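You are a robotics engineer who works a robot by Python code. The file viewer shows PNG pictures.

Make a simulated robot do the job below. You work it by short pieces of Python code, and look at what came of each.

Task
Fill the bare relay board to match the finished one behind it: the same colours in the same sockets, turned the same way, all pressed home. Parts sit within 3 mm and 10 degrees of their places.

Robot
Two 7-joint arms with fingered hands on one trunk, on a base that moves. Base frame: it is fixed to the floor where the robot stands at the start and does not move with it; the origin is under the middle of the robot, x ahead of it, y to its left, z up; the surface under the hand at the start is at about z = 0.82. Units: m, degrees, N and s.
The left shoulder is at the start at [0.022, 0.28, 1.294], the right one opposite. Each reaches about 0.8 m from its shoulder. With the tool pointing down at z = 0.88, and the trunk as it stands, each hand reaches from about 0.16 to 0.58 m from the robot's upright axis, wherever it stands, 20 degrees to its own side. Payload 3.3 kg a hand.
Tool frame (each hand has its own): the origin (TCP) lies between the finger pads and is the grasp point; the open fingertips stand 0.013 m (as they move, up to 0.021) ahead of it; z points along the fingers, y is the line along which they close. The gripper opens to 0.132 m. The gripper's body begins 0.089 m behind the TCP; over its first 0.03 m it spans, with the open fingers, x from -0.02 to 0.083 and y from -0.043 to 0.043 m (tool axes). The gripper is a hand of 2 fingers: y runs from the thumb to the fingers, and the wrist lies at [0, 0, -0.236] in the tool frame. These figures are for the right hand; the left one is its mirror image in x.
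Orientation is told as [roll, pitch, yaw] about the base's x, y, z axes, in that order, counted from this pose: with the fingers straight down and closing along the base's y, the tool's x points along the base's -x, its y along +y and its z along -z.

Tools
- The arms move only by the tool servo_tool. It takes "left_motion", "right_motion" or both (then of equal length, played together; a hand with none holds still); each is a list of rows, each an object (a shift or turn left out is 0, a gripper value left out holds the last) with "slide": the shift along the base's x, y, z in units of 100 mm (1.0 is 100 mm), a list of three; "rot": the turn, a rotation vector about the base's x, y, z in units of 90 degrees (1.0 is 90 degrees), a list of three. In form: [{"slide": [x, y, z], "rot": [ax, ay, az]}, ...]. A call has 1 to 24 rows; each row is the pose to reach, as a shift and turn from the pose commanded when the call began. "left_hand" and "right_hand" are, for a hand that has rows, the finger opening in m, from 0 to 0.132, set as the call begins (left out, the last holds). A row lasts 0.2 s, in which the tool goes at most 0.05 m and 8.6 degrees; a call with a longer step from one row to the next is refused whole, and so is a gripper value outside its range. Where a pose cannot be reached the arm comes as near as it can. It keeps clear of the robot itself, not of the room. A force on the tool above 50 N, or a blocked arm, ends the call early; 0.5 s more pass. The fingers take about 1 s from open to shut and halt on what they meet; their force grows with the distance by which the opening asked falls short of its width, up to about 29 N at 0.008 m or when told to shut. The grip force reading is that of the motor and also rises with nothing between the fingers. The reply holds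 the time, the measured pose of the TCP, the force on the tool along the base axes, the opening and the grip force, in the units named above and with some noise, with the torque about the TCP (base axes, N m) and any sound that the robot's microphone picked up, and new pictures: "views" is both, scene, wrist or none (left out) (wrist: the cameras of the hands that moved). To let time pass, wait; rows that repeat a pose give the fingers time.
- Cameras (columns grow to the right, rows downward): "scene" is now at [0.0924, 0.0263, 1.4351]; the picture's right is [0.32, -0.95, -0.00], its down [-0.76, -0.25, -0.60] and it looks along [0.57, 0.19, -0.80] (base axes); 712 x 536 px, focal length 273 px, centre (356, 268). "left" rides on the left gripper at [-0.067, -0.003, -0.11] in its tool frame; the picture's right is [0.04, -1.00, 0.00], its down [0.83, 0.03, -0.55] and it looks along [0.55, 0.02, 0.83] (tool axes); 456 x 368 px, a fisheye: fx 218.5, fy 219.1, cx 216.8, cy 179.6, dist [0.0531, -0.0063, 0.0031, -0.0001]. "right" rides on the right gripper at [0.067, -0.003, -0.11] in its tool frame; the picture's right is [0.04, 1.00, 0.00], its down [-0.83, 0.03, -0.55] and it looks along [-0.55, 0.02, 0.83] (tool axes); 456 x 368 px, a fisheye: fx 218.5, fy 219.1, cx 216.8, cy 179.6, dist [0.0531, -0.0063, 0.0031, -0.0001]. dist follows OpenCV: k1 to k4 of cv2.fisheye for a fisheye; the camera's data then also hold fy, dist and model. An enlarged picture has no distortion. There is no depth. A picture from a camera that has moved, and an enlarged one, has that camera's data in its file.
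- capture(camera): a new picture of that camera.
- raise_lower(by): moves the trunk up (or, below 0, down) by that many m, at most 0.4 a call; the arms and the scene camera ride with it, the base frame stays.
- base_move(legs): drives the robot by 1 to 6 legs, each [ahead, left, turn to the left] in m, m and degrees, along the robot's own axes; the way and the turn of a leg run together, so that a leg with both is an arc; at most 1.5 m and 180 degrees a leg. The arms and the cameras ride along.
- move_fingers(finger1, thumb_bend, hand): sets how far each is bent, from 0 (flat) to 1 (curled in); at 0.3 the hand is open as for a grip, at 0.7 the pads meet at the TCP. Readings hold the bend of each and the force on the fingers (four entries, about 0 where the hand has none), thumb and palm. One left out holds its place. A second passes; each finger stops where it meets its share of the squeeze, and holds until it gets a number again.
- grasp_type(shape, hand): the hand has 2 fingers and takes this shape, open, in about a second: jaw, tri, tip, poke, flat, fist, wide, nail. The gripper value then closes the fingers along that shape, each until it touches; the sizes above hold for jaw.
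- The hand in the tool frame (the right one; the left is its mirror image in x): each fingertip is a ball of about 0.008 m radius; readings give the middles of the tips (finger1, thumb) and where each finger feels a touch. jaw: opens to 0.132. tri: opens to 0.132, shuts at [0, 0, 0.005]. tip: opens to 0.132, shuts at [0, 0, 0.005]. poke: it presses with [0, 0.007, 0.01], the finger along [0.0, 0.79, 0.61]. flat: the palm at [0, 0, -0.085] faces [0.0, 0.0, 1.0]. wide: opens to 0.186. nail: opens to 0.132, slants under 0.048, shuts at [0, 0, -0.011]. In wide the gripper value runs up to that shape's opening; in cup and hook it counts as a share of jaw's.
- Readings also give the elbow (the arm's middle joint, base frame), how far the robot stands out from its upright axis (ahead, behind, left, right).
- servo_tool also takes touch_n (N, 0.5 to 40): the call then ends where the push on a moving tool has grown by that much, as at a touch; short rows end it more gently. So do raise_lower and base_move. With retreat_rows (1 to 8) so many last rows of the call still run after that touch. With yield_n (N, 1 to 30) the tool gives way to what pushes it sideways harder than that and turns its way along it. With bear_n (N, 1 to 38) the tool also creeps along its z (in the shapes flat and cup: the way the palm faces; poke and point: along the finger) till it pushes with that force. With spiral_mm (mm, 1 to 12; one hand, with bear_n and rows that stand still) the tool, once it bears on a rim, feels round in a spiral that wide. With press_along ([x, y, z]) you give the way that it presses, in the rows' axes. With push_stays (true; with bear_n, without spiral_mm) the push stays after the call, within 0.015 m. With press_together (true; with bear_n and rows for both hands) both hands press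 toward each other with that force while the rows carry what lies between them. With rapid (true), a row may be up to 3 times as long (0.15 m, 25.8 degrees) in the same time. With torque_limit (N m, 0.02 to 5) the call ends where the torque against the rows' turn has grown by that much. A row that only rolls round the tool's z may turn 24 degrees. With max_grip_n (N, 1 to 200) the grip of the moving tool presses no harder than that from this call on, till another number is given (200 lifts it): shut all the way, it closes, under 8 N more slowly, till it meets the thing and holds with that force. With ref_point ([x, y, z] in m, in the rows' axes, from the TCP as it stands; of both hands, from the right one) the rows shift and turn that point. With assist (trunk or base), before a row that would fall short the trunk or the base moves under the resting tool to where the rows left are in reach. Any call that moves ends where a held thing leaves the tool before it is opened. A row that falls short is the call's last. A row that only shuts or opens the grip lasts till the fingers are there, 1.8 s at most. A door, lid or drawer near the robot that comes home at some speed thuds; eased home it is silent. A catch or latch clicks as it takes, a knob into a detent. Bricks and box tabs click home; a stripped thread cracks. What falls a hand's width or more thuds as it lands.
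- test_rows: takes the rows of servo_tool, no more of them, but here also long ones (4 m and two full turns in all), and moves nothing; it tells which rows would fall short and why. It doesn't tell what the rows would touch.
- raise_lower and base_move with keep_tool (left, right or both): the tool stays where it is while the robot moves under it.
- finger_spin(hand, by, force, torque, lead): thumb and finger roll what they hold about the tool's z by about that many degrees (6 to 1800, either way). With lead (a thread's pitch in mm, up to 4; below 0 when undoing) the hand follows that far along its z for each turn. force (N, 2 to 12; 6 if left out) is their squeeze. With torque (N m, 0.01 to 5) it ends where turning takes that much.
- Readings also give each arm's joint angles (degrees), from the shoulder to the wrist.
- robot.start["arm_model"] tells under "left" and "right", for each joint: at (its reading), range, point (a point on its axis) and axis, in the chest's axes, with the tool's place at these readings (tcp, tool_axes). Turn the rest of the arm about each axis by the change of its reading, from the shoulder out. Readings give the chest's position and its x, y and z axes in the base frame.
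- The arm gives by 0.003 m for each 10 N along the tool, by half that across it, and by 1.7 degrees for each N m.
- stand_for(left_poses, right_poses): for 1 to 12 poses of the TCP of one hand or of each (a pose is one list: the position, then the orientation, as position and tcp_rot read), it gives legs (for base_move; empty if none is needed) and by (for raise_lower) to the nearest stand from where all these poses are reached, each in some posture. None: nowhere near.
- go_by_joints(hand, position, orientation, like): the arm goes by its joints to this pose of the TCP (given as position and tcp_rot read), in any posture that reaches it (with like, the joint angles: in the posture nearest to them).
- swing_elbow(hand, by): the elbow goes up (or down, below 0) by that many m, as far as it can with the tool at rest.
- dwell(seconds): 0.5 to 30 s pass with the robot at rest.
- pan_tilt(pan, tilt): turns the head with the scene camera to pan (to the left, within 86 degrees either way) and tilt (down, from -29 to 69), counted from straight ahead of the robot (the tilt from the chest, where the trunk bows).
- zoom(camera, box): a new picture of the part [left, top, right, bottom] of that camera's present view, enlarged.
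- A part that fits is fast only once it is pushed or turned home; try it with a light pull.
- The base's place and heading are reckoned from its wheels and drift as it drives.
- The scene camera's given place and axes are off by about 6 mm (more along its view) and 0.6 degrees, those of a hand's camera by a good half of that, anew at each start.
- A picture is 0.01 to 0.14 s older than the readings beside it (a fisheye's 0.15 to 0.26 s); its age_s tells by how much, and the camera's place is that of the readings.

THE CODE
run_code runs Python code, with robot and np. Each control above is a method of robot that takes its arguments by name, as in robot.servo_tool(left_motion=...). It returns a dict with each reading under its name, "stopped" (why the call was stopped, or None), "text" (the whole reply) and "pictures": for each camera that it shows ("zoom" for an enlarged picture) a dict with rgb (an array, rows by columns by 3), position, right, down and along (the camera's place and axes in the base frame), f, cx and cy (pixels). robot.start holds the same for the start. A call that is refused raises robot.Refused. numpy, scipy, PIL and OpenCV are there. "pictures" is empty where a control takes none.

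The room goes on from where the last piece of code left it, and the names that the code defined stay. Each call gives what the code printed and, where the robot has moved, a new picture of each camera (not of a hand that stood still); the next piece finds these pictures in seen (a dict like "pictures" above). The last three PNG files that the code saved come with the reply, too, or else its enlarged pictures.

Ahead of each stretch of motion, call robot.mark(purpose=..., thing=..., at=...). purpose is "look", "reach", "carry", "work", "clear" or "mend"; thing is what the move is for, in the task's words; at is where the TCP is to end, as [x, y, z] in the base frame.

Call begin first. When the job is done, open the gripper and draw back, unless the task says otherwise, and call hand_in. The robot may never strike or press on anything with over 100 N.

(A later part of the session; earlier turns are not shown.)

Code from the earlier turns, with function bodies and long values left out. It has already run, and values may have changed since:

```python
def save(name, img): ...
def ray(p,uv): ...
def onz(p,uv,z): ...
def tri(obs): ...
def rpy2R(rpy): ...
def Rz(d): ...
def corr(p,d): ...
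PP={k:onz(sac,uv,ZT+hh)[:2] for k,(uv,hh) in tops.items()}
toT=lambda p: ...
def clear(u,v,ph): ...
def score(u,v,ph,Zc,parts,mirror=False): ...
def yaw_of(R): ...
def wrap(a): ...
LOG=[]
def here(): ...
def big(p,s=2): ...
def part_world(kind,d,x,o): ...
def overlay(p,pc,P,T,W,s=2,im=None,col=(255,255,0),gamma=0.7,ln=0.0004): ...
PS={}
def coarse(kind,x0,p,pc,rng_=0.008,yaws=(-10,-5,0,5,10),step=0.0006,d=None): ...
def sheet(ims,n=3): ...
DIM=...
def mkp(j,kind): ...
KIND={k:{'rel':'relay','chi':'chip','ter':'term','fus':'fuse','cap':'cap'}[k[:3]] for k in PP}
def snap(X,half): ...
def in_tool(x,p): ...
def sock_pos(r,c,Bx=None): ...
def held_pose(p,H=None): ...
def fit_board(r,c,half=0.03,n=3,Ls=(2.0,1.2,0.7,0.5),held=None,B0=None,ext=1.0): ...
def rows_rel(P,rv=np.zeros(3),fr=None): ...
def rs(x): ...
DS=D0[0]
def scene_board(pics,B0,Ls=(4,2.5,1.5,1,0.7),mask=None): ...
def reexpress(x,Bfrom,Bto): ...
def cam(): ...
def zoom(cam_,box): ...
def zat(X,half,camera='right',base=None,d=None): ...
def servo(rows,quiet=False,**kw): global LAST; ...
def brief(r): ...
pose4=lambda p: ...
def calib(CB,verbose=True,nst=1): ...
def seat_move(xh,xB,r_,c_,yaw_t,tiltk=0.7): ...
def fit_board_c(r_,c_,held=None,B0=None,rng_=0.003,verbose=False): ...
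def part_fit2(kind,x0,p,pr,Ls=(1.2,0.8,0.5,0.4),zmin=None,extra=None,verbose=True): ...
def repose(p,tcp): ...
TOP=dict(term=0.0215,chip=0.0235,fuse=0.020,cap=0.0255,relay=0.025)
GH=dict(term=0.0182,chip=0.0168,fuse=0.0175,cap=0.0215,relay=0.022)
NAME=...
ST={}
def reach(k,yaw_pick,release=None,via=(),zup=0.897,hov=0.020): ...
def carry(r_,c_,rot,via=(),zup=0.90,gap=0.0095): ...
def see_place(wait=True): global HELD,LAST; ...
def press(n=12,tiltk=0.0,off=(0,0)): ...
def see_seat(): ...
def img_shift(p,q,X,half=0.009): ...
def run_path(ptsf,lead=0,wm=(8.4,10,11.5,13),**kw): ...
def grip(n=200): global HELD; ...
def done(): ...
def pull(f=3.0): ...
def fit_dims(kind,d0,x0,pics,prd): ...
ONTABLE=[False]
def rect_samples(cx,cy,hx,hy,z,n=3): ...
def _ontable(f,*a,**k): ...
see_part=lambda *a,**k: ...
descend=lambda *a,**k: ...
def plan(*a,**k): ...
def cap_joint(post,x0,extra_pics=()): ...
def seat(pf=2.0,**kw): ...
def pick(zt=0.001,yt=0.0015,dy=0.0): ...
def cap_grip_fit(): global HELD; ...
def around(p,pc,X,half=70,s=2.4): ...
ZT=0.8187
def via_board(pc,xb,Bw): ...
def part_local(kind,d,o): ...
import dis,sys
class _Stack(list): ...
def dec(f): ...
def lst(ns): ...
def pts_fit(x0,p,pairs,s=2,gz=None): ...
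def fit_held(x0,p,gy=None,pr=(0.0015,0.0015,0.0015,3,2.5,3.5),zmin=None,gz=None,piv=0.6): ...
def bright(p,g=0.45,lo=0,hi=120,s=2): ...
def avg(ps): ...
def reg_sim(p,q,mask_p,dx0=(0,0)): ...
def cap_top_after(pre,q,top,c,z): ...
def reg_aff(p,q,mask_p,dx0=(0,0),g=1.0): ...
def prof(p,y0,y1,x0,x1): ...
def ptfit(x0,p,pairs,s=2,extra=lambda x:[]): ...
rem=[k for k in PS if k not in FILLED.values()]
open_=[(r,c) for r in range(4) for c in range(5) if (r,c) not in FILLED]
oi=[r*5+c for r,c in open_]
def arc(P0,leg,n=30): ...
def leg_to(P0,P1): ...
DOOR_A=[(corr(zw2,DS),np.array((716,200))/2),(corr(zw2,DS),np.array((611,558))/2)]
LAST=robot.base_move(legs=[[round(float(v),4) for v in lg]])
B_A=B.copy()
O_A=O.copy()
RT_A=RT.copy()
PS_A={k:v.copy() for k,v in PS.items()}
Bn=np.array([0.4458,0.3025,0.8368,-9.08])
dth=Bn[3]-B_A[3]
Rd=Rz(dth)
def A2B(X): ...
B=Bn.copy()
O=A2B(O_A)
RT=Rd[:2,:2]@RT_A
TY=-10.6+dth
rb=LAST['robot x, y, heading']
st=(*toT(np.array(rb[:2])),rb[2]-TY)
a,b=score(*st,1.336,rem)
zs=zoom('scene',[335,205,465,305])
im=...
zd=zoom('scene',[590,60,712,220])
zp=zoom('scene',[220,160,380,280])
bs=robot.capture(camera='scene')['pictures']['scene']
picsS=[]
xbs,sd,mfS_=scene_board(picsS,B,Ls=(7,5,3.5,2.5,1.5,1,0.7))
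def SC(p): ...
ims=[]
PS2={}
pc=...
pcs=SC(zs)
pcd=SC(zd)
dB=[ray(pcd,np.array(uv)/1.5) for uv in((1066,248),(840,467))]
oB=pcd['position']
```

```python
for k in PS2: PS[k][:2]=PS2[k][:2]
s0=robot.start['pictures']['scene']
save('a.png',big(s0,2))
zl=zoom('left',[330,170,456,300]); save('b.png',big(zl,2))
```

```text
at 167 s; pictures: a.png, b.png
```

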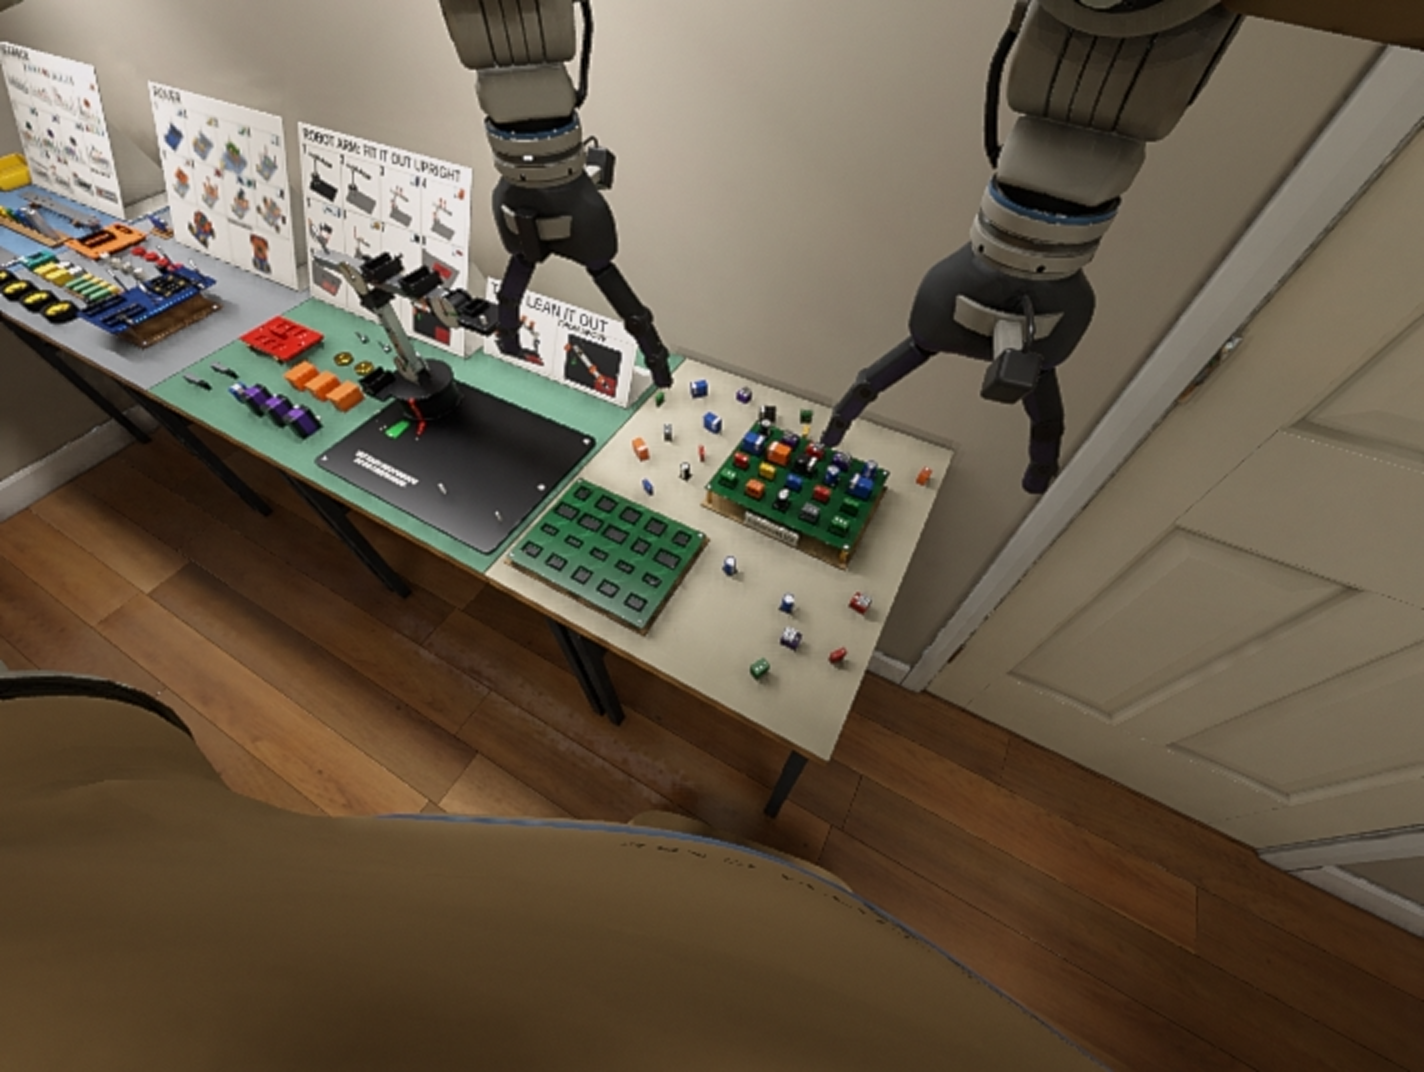

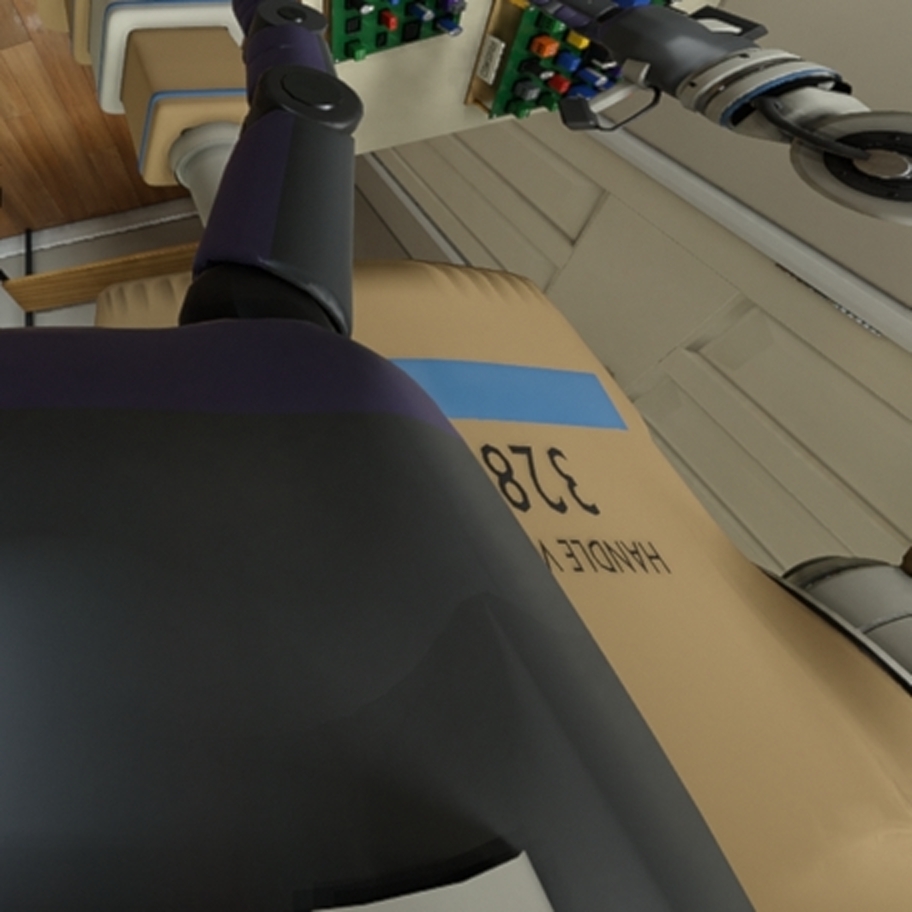

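```python
for nm,pc0 in(('raw',s0),('corr',corr(s0,DS))):
    print(nm)
    T0=lambda X:(X[:2]-O_A)@RT_A
    cs=[T0(onz(pc0,np.array(uv)/2,ZT)) for uv in((829,759),(953,450),(683,354),(488,575))]; print(' table corners',np.round(cs,3).tolist())
    print(' floor',[T0(onz(pc0,np.array(uv)/2,0)).round(3).tolist() for uv in((868,669),(900,684),(925,692),(1255,850))])
    for uv in((1388,48),(1230,245),(918,660)):
        d0=ray(pc0,np.array(uv)/2); a0=T0(pc0['position']); da=d0[:2]@RT_A
        d_=dB[0]; s=np.linalg.solve(np.c_[da,-d_[:2]@RT],toT(oB[:2])-a0); print(' door edge',(a0+da*s[0]).round(3),np.degrees(np.arctan2(da[1],da[0])).round(1))
```

```text
raw
 table corners [[0.007, 0.005], [0.544, 0.009], [0.553, 0.515], [0.006, 0.492]]
 floor [[0.548, -0.045], [0.549, -0.135], [0.56, -0.201], [0.56, -0.968]]
 door edge [ 0.545 -0.148] -14.3
 door edge [ 0.526 -0.137] -13.8
 door edge [ 0.509 -0.127] -13.3
corr
 table corners [[0.005, -0.0], [0.543, -0.001], [0.553, 0.506], [0.007, 0.486]]
 floor [[0.545, -0.056], [0.546, -0.147], [0.556, -0.213], [0.552, -0.983]]
 door edge [ 0.57  -0.164] -14.7
 door edge [ 0.551 -0.153] -14.2
 door edge [ 0.542 -0.146] -13.9
at 167 s; pictures: none, as the robot has not moved
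```

```python
ST['yaw']=26.2
def reach2(k,yaw_pick,via=(),hov=0.02,**kw):
    # from free air: no lift first
    kind=KIND[k]; ST.update(k=k,kind=kind); tg=np.r_[PS[k][:2],ZT+TOP[kind]+0.0135+hov]
    robot.mark(purpose='reach',thing=NAME[k],at=[float(PS[k][0]),float(PS[k][1]),float(ZT+GH[kind]+0.0055)])
    def f(p0,y0):
        y0=ST['yaw']+wrap(y0-ST['yaw']); dy=yaw_pick-y0
        return [np.r_[tg[:2],max(0.897,tg[2]+0.015),dy],np.r_[tg,dy]]
    r=run_path(f,**kw)
    if r is not None: ST['yaw']=yaw_pick
    return r
r=reach2('fuseR1',PS['fuseR1'][3]-90)
if r: save('b.png',see_part())
```

```text
t 171.8 pos [0.6578, 0.2426, 0.8723] rot [0.0, -0.2, -168.8] F [-0.1, 0.0, -0.3] open 0.0203 fing [0.0, 0.0] q [78, 64, -115, 100, -54, -11, -96]
edges 67 median |r| mm 0.042 inliers 0.94
part [  0.6571   0.2429   0.819  118.4559] sd [0.3  0.1  0.63] 0.69 moved [-0.1 -0.6  0.3]
at 172 s; pictures: scene, right, b.png
```

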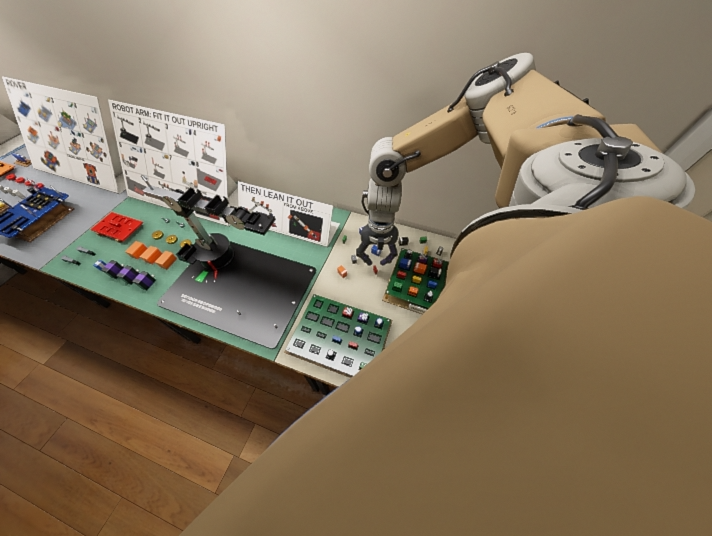

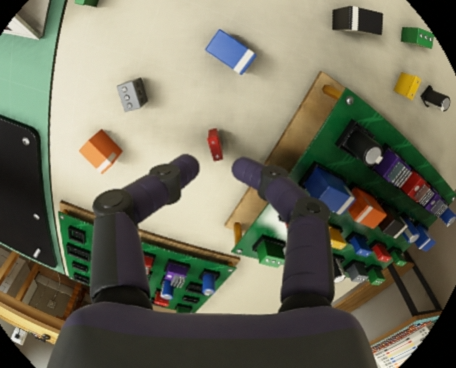

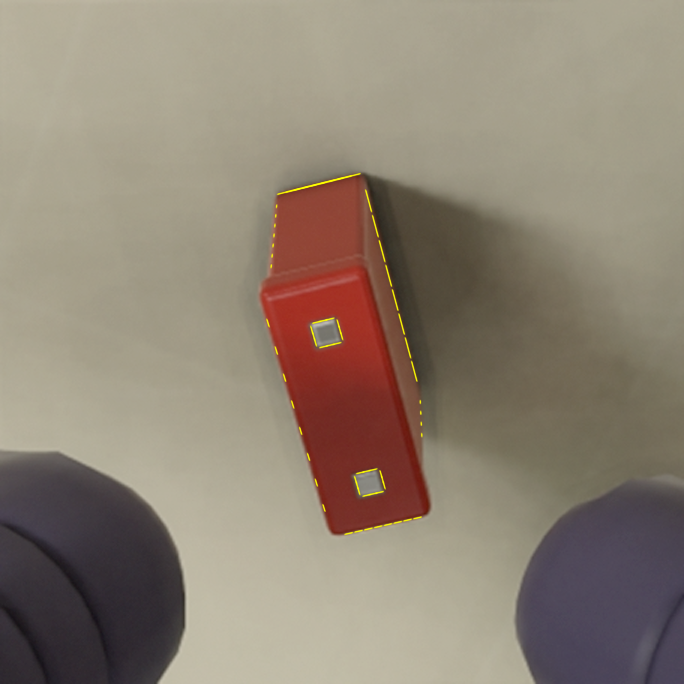

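```python
print(ST['yaw'],PS['fuseR1'],wrap(200),wrap(-3),yaw_of(here()[1]),LAST['right_tcp_rot'])
lst(['wrap','yaw_of'])
R0=rpy2R([-0.1,0.2,26.2]); p0=np.array([0.5064,0.3199,0.9266]); tg=np.r_[PS['fuseR1'][:2],0.8722]
rows=plan(p0,R0,[np.r_[tg[:2],0.897,1.25],np.r_[tg,1.25]],wmax=8.4,nmax=99); print(len(rows),rows[-1])
print(LOG[-1][0]['text'][:1500])
```

```text
27.451372831978205 [  0.6572   0.2435   0.8187 117.4514] -160 -3 27.379840868677988 [0.0, -0.2, -168.8]
##### wrap (a)
return (((a+180)%360)-180)
##### yaw_of (R)
return R2rpy(R)[2]
9 {'slide': [1.5083228453203723, -0.7638658694304268, -0.544], 'rot': [-2.60834675324783e-19, 2.0057685206042003e-18, 0.01388888888888888]}
time: 171.8
left_position: [0.1248, 0.709, 1.2006]
left_tcp_rot: [0.0, 0.1, 60.6]
left_ft_force: [0.1, -1.1, 0.5]
left_wrist_torque: [0.01, 0.03, -0.02]
left_opening: 0.1318
left_finger_force: 0.0
left_shape: jaw
left_bend: [0.3, 0.3]
left_finger forces: [0.0, 0.1, 0.0, 0.1, 0.0, 0.1]
left_fingertips: [[0.0, 0.0735, 0.0046], [0.0003, -0.0749, 0.0049]]
left_joint angles: [126.9, 21.2, -119.4, 78.1, -83.8, 36.0, -130.0]
left_elbow: [-0.0578, 0.5933, 1.4957]
right_position: [0.6578, 0.2426, 0.8723]
right_tcp_rot: [0.0, -0.2, -168.8]
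right_ft_force: [-0.1, 0.0, -0.3]
right_wrist_torque: [0.02, 0.03, 0.02]
right_opening: 0.0203
right_finger_force: 0.1
right_shape: jaw
right_bend: [0.64, 0.63]
right_finger forces: [0.0, 0.1, 0.1, 0.0, 0.0, 0.1]
right_fingertips: [[0.0004, 0.018, 0.0049], [0.0002, -0.0191, 0.0037]]
right_joint angles: [78.3, 64.1, -115.9, 100.5, -54.4, -11.3, -96.7]
right_elbow: [0.6773, 0.0783, 1.2983]
right joints allow a turn about the tool's z of: [270.0, -80.0]
trunk travel left (down, up): [-0.62, 0.141]
robot x, y, heading: [0.1342, 0.1915, 60.8]
stands out: [0.536, 0.284, 0.437, 0.602]
chest position: [0.1367, 0.1989, 1.341]
chest axes: [[0.49, 0.8717, -0.007], [-0.8717, 0.49, 0.0011], [0.0043, 0.0056, 1.0]]
head pan, tilt: [-50.0, 55.0]
at 172 s; pictures: none, as the robot has not moved
```

```python
R0=np.diag([-1.,1,-1]); print(yaw_of(here()[1]))
def used_globals(co,acc):
    for i in dis.get_instructions(co):
        if i.opname=='LOAD_GLOBAL': acc.add(i.argval)
    for c_ in co.co_consts:
        if hasattr(c_,'co_code'): used_globals(c_,acc)
    return acc
core=['reach','run_path','plan','_plan','servo','here','cam','see_part','descend','grip','pick','carry','see_place','seat','cap_grip_fit','via_board','scene_board','fit_dims','score','clear','onz','tri','sheet','big','save','reach2','toT','ptfit']
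seen_=set(); todo=list(core); data=set()
while todo:
    n=todo.pop()
    if n in seen_: continue
    seen_.add(n); f=globals().get(n)
    if hasattr(f,'__code__') and f.__globals__ is globals(): todo+=list(used_globals(f.__code__,set()))
    elif n in globals(): data.add(n)
print(sorted(data))
print({n:(np.shape(globals()[n]) if isinstance(globals()[n],np.ndarray) else type(globals()[n]).__name__) for n in sorted(data)})
```

```text
-168.6698456243045
['B', 'BKI', 'BS', 'CB', 'DC', 'DIM', 'DS', 'EDG', 'FILLED', 'G', 'GH', 'HELD', 'Image', 'KI', 'KIND', 'KINDS', 'LAST', 'LOG', 'MR', 'MT', 'NAME', 'O', 'ONTABLE', 'PP', 'PS', 'R0', 'RT', 'Ro', 'SD', 'SK', 'ST', 'STAND', 'STILL', 'TOP', 'TYAW', 'WID', 'ZT', 'cv2', 'dzs', 'edge', 'gx', 'gy', 'least_squares', 'legs', 'map_coordinates', 'np', 'robot']
{'B': (4,), 'BKI': (960,), 'BS': (960, 6), 'CB': 'list', 'DC': (6,), 'DIM': 'dict', 'DS': (6,), 'EDG': 'list', 'FILLED': 'dict', 'G': 'dict', 'GH': 'dict', 'HELD': 'tuple', 'Image': 'module', 'KI': 'list', 'KIND': 'dict', 'KINDS': 'list', 'LAST': 'dict', 'LOG': 'list', 'MR': (3, 3), 'MT': (3,), 'NAME': 'dict', 'O': (2,), 'ONTABLE': 'list', 'PP': 'dict', 'PS': 'dict', 'R0': (3, 3), 'RT': (2, 2), 'Ro': 'type', 'SD': (5, 29, 41), 'SK': (20, 2), 'ST': 'dict', 'STAND': 'int', 'STILL': 'list', 'TOP': 'dict', 'TYAW': 'dict', 'WID': 'dict', 'ZT': 'float', 'cv2': 'module', 'dzs': 'list', 'edge': (100, 2), 'gx': (29,), 'gy': (41,), 'least_squares': 'function', 'legs': (16, 2), 'map_coordinates': 'function', 'np': 'module', 'robot': 'Robot'}
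at 172 s; pictures: none, as the robot has not moved
```

```python
ST['yaw']=191.3
GH['fuse']=0.0188
ok=pick()
```

```text
t 173.5 pos [0.6569, 0.2418, 0.8426] rot [0.1, -0.1, -151.4] F [0.3, 0.6, 0.2] open 0.016 fing [0.0, 0.0] q [74, 60, -118, 95, -49, -11, -115]
edges 74 median |r| mm 0.054 inliers 0.99
tips in part mm [ 0.03 -0.28 18.9 ] yaw off -0.54 table 0.8188
t 174.9 pos [0.6571, 0.2423, 0.8421] rot [0.1, -0.1, -151.4] F [-0.4, 0.3, 0.5] open 0.0065 fing [25.6, 25.8] q [74, 60, -118, 95, -49, -11, -115]
edges 38 median |r| mm 0.037 inliers 1.00
held [  0.6575   0.2414   0.8199 118.622    0.1404  -1.1752] sd [0.23 0.22 0.42] [0.5 0.5 0.9] tips in part [ 1.05 -0.35 17.9 ]
pick ok True
at 175 s; pictures: scene, right, a.png
```

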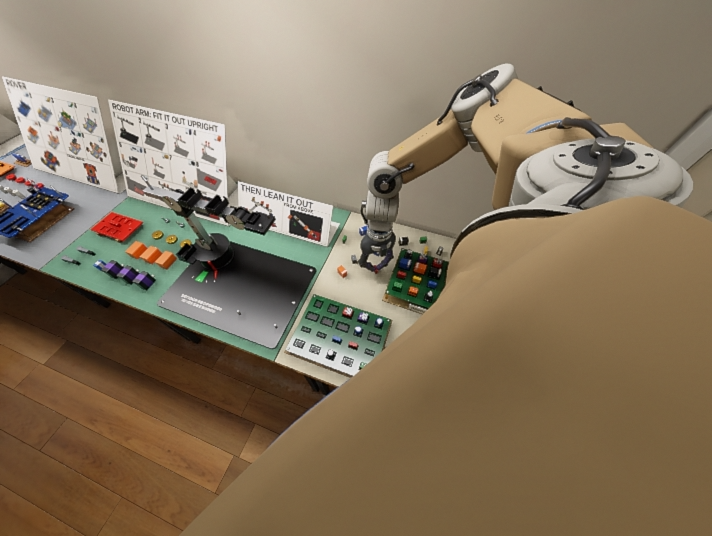

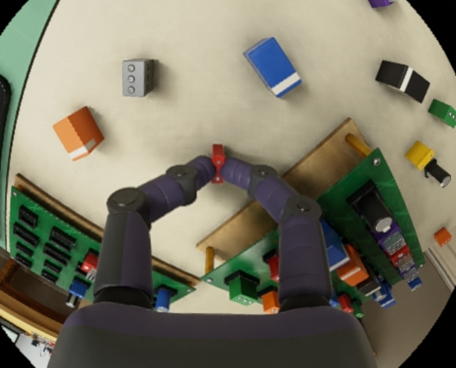

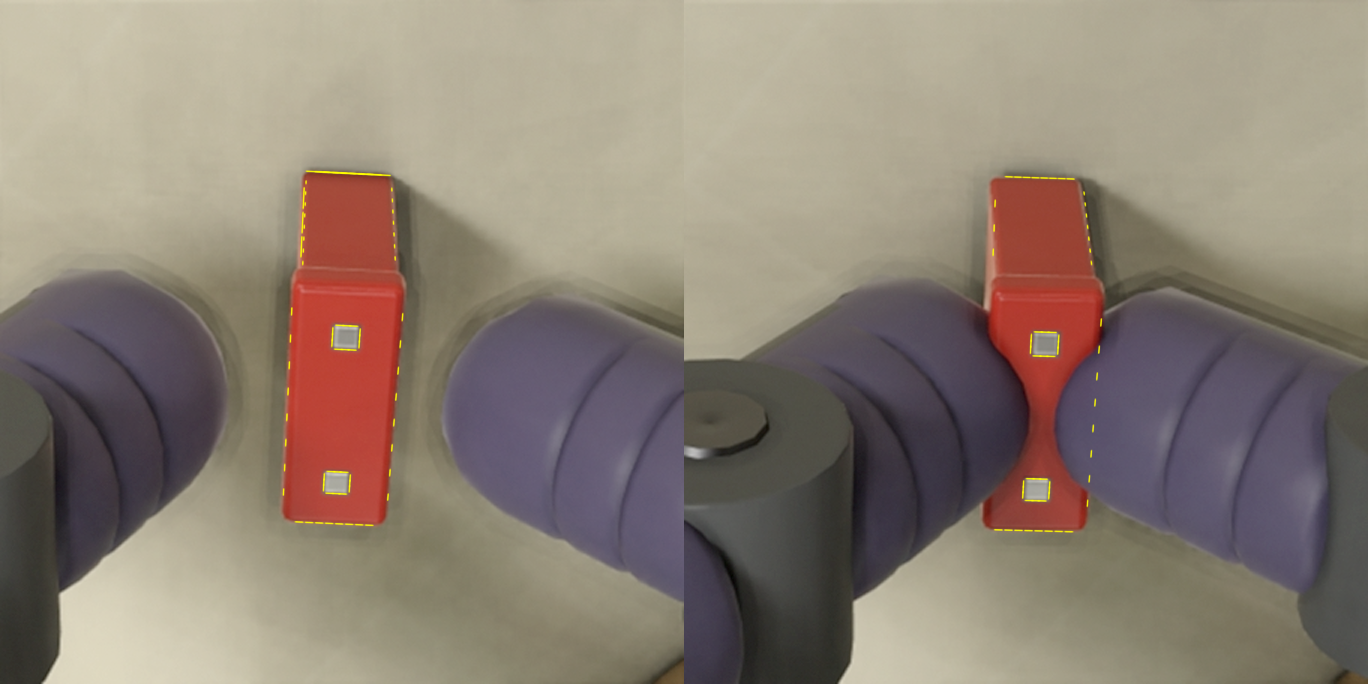

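```python
r=carry(2,0,52)
if r: save('b.png',see_place())
```

```text
t 178.7 pos [0.4394, 0.3892, 0.8683] rot [0.0, 0.4, -99.2] F [-0.5, 0.5, 0.3] open 0.0064 fing [25.3, 25.2] q [79, 18, -116, 99, -61, -15, -120]
edges 39 median |r| mm 0.044 inliers 0.92
held [  0.4401   0.3883   0.8464 170.7706  -0.5734  -2.1955] sd [0.24 0.23 0.39] [0.5 0.5 0.9] tips in part [ 1.16 -0.23 17.78]
edges 123 median |r| mm 0.054 inliers 0.93
board [ 0.4462  0.2998  0.8361 -9.0788 -0.0448  0.1326] sd [0.06 0.16 0.14] | in socket mm [-1.06  2.47 10.24] turn -0.15
at 179 s; pictures: scene, right, b.png
```

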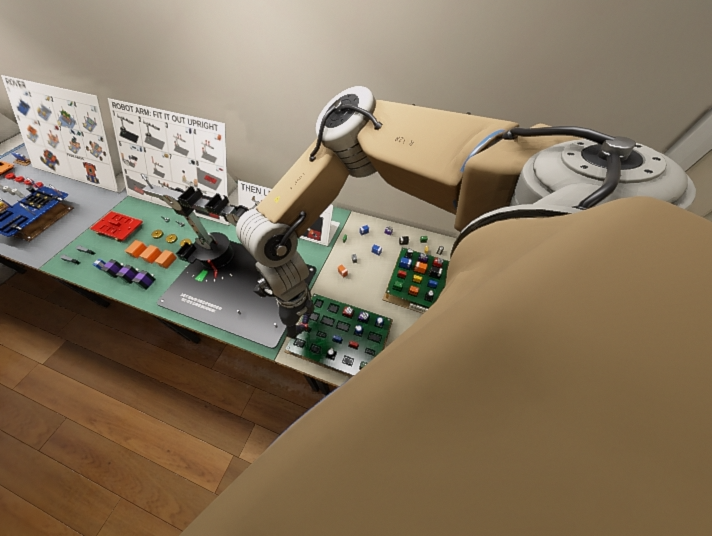

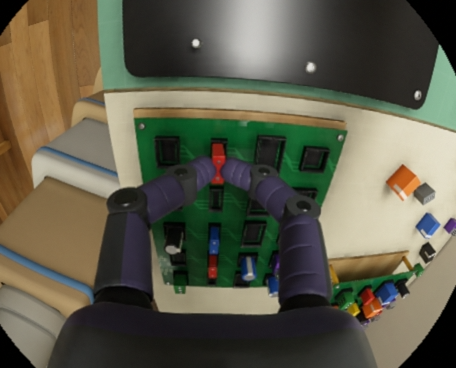

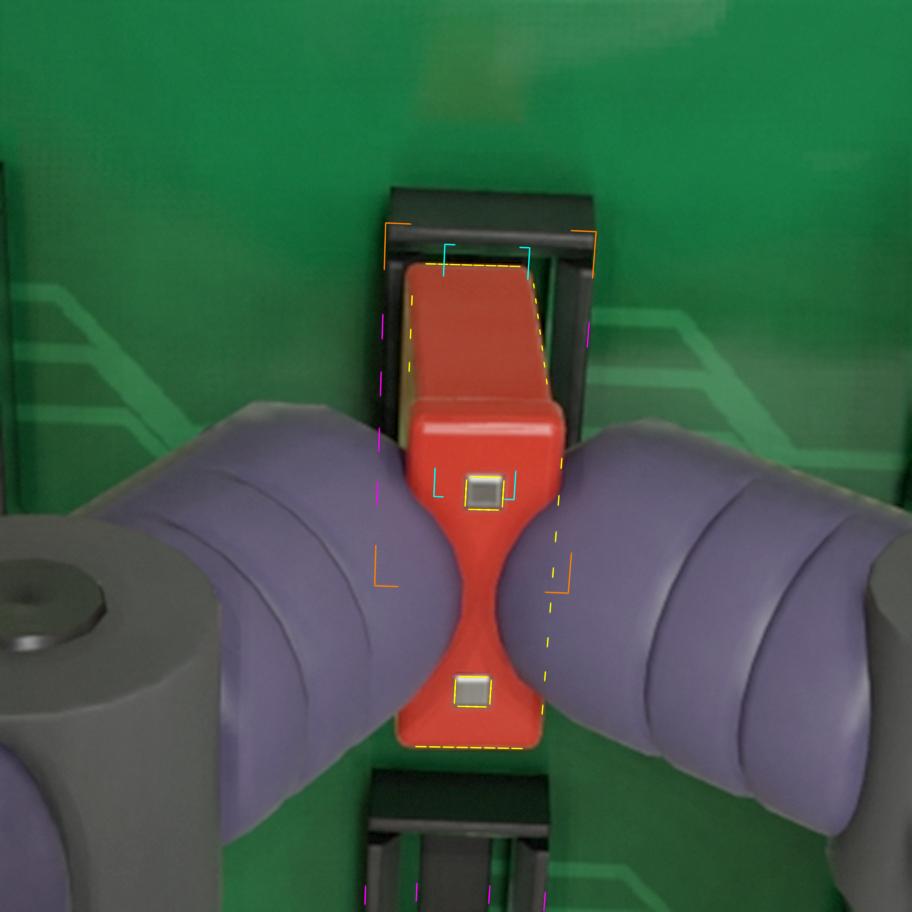

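```python
seat(n=12,pf=1.2,tiltk=0)
```

```text
move mm [  0.65  -2.61 -10.24] turn [-0.   -0.    0.15]
t 181.7 pos [0.4409, 0.3861, 0.8538] rot [0.1, 0.4, -99.2] F [0.1, -1.5, 10.4] open 0.0072 fing [28.4, 27.5] q [77, 18, -117, 97, -59, -16, -121]
   > heard: snap
t 182.4 pos [0.4398, 0.3871, 0.8538] rot [0.1, 0.4, -99.2] F [0.3, -0.9, -0.3] open 0.007 fing [27.5, 26.6] q [77, 18, -117, 97, -59, -16, -121]
edges 125 median |r| mm 0.056 inliers 0.91
by the grip, in socket mm [ 0.03  0.03 -3.76] tips [[-0.0004, 0.0087, 0.0033], [-0.0005, -0.0082, 0.0032]]
seated True rim False
at 182 s; pictures: scene, right, c.png
```

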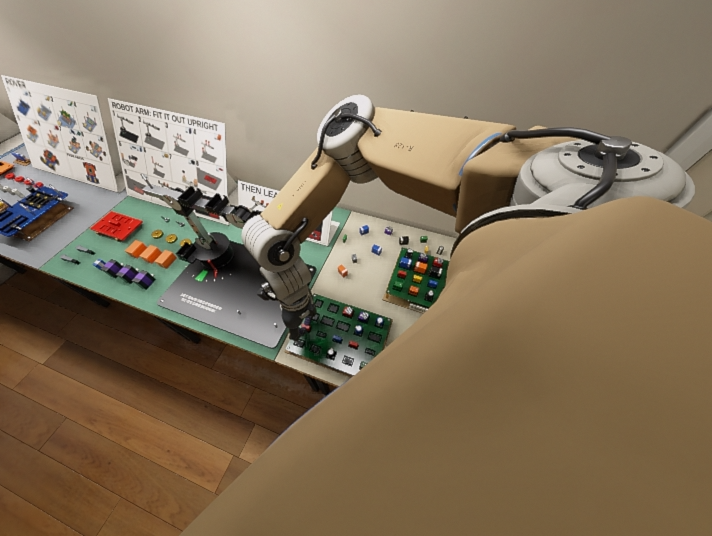

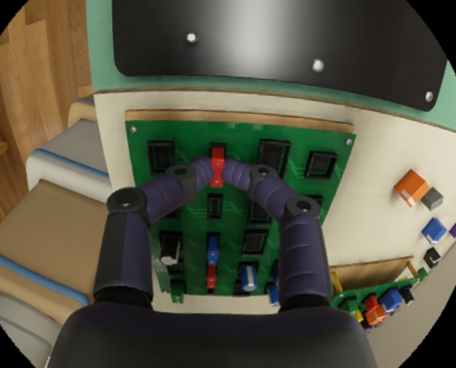

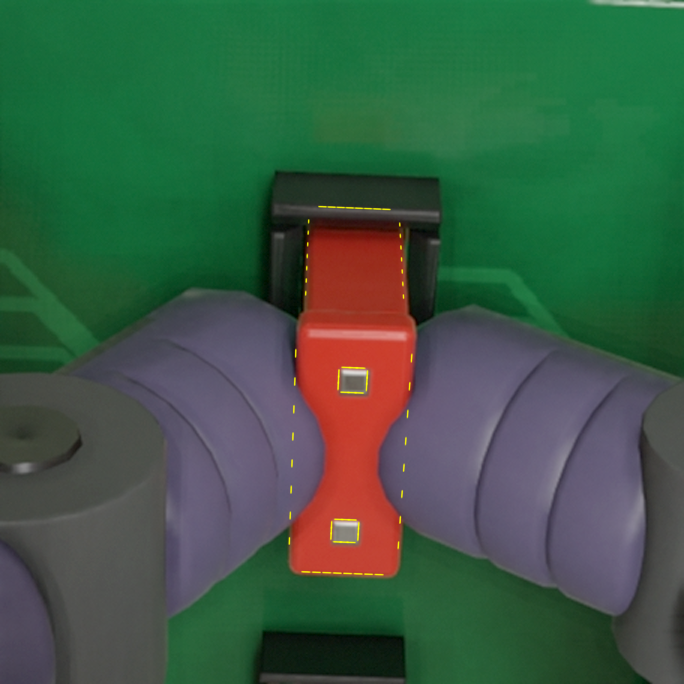

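```python
bs=robot.capture(camera='scene')['pictures']['scene']
pl=robot.capture(camera='left')['pictures']['left']
save('a.png',big(pl,2))
zl=zoom('left',[330,0,456,126]); save('b.png',big(zl,2))
zr=zoom('right',[300,0,456,200]); save('c.png',big(zr,2))
```

```text
at 182 s; pictures: a.png, b.png, c.png
```

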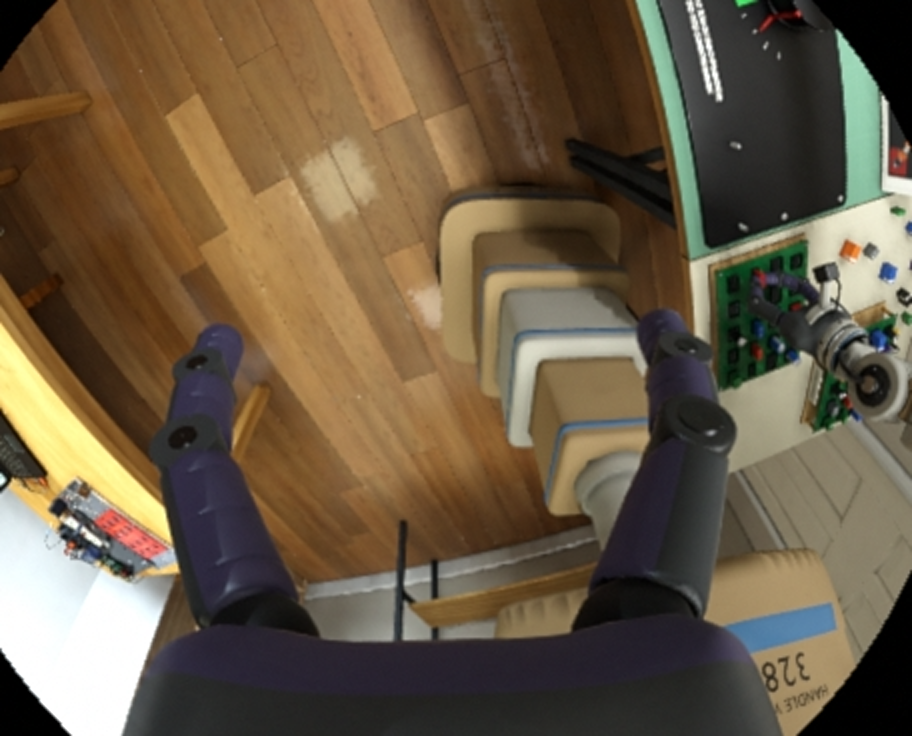

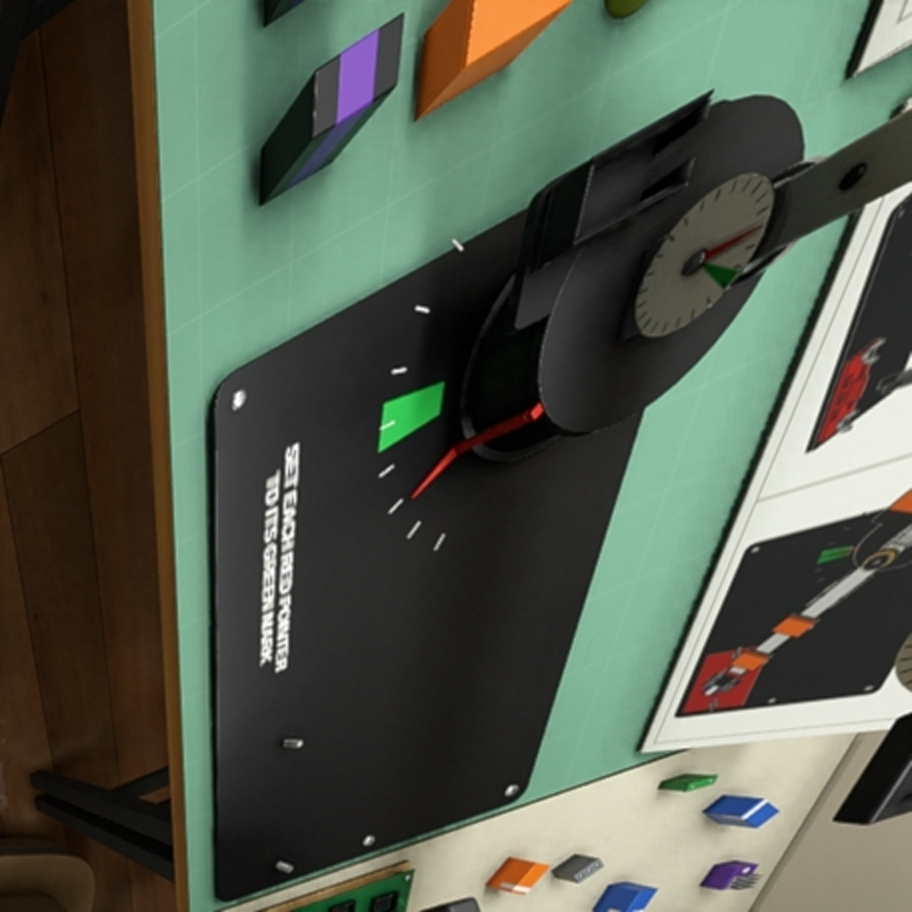

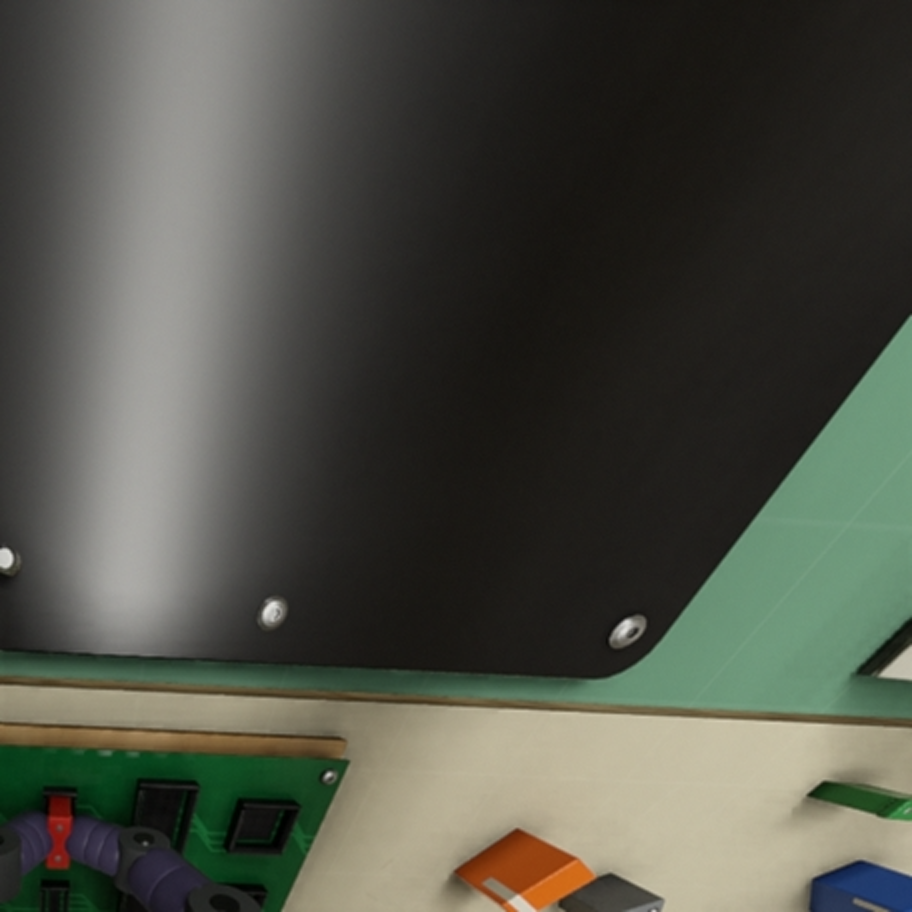

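```python
zl2=zoom('left',[400,55,456,125]); save('a.png',big(zl2,2))
zp2=zoom('scene',[225,165,365,265]); save('b.png',big(zp2,2))
lst(['tri'])
```

```text
##### tri (obs)
A=np.zeros((3, 3)); b=np.zeros(3); @90; for in obs; p=it#0; uv=#1; d=ray(p,uv); M=(np.eye(3)-np.outer(d,d)); A=(A+=M); b=(b+=(M@np.asarray(p['position']))); jump 90; @278; X=np.linalg.solve(A,b); @360; for in obs; p=it#0; uv=#1; append np.round((np.linalg.norm(np.cross((X-p['position']),ray(p,uv)))*1000),1); jump 360; @550; []; uv=X; p=?; return (?,?); uv=?; p=?
at 182 s; pictures: a.png, b.png
```

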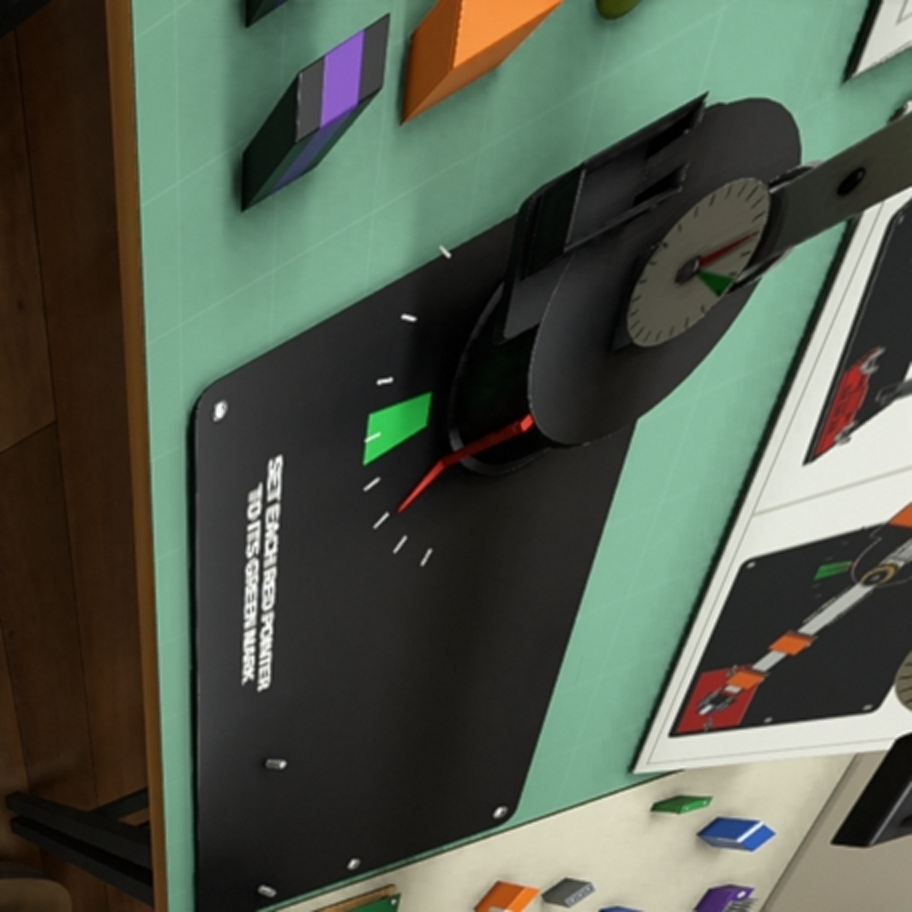

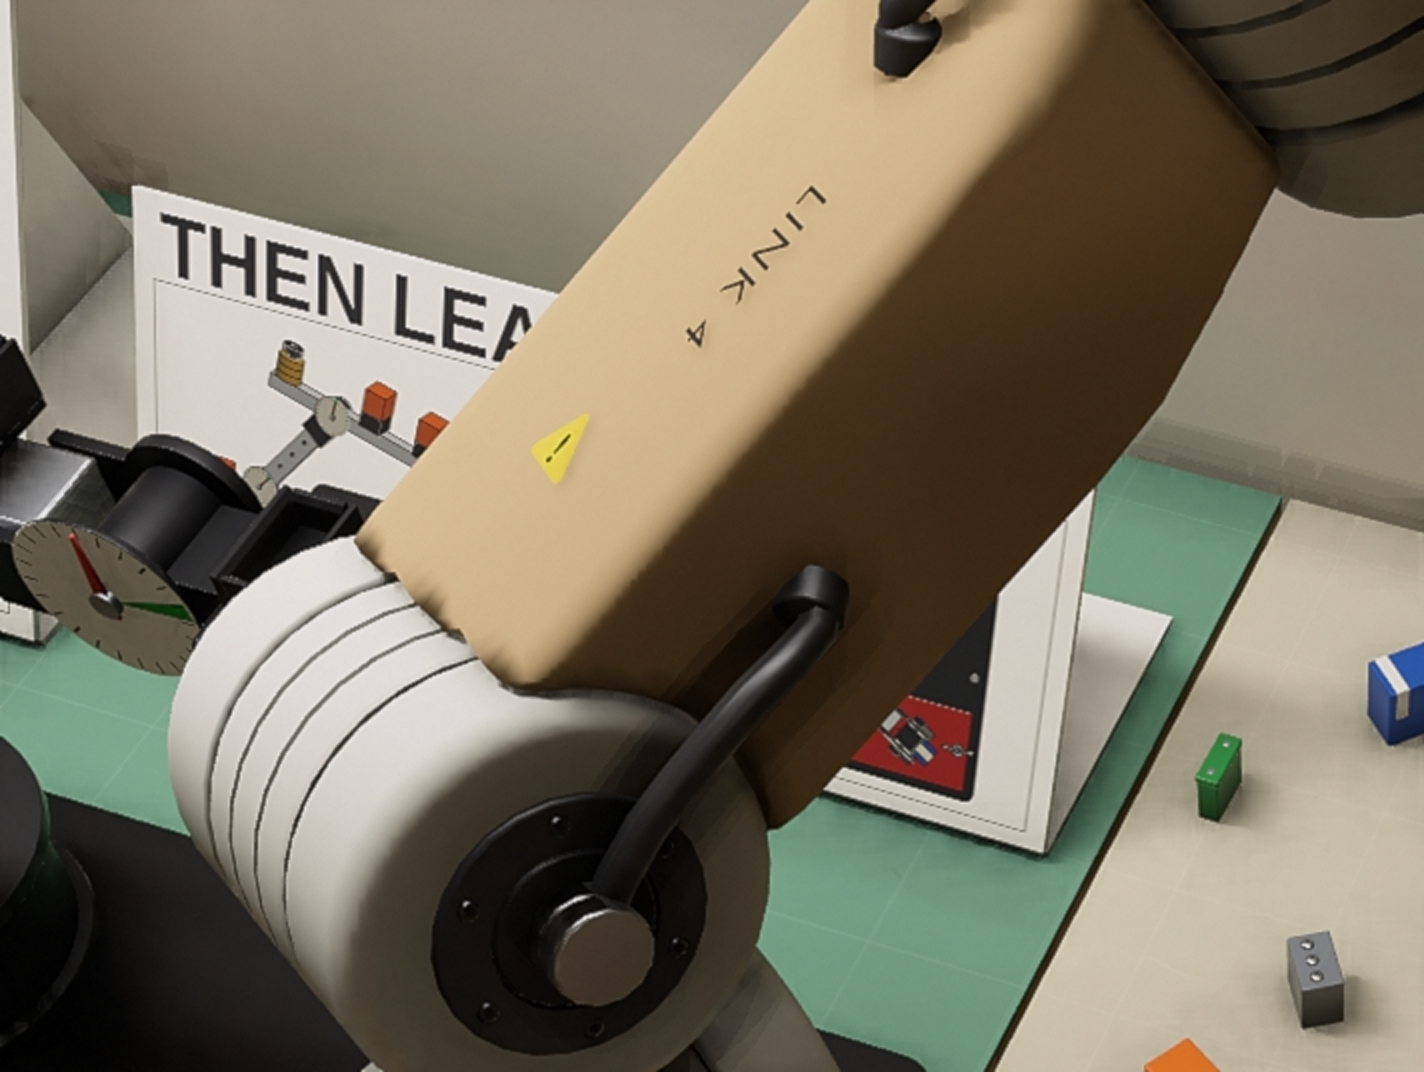

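```python
def uvz(X): return np.r_[toT(X[:2]),X[2]].round(3)
pzp=SC(zp); pz2=SC(zp2)
X,e=tri([(pzp,np.array((399,665))/2),(zl2,np.array((833,843))/2)]); print('tip near-right bottom',uvz(X),e); ztip=X[2]
X2,e=tri([(pzp,np.array((390,640))/2),(zl2,np.array((868,846))/2)]); print('tip near-right top',uvz(X2),e)
print('far-right top',uvz(onz(pzp,np.array((487,492))/2,X2[2])),'near-left top',uvz(onz(pzp,np.array((222,590))/2,X2[2])))
print('poster bottom right',uvz(onz(pz2,np.array((1046,853))/2,ZT)),uvz(onz(zl2,np.array((634,773))/2,ZT)),'back foot',uvz(onz(pz2,np.array((1172,620))/2,ZT+0.002)))
print('table seam',uvz(onz(pz2,np.array((1285,500))/2,ZT)),uvz(onz(pz2,np.array((990,1068))/2,ZT)))
def onv(pc,uv,v):
    d_=ray(pc,np.array(uv)/2); o_=np.array(pc['position']); s_=(v-toT(o_[:2])[1])/((d_[:2]@RT)[1]); return o_+d_*s_
vb=toT(onz(pz2,np.array((1046,853))/2,ZT)[:2])[1]
print('poster right edge',uvz(onv(pz2,(1096,490),vb)))
print('fuseG top',uvz(onz(pz2,np.array((1219,761))/2,ZT+0.02)),toT(PS['fuseG'][:2]),'termS',uvz(onz(pz2,np.array((1312,960))/2,ZT+0.02)),toT(PS['termS'][:2]))
# top edge of poster: intersect top-left ray with the poster plane
P0_=onz(pz2,np.array((1046,853))/2,ZT); P1_=onz(pz2,np.array((825,795))/2,ZT); P2_=onv(pz2,(1096,490),vb)
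n_=np.cross(P1_-P0_,P2_-P0_); d_=ray(pz2,np.array((133,186))/2); o_=np.array(pz2['position']); print('poster top-left',uvz(o_+d_*((P0_-o_)@n_)/(d_@n_)),'bottom line',uvz(P1_))
```

```text
tip near-right bottom [0.183 0.556 1.051] [np.float64(2.8), np.float64(2.8)]
tip near-right top [0.184 0.556 1.06 ] [np.float64(2.4), np.float64(2.4)]
far-right top [0.237 0.561 1.06 ] near-left top [0.186 0.604 1.06 ]
poster bottom right [0.367 0.512 0.819] [0.367 0.499 0.819] back foot [0.469 0.511 0.821]
table seam [0.536 0.496 0.819] [0.288 0.495 0.819]
poster right edge [0.424 0.512 0.92 ]
fuseG top [0.404 0.468 0.839] [0.406  0.4702] termS [0.343 0.415 0.839] [0.3438 0.4154]
poster top-left [0.424 0.828 0.939] bottom line [0.364 0.586 0.819]
at 182 s; pictures: none, as the robot has not moved
```

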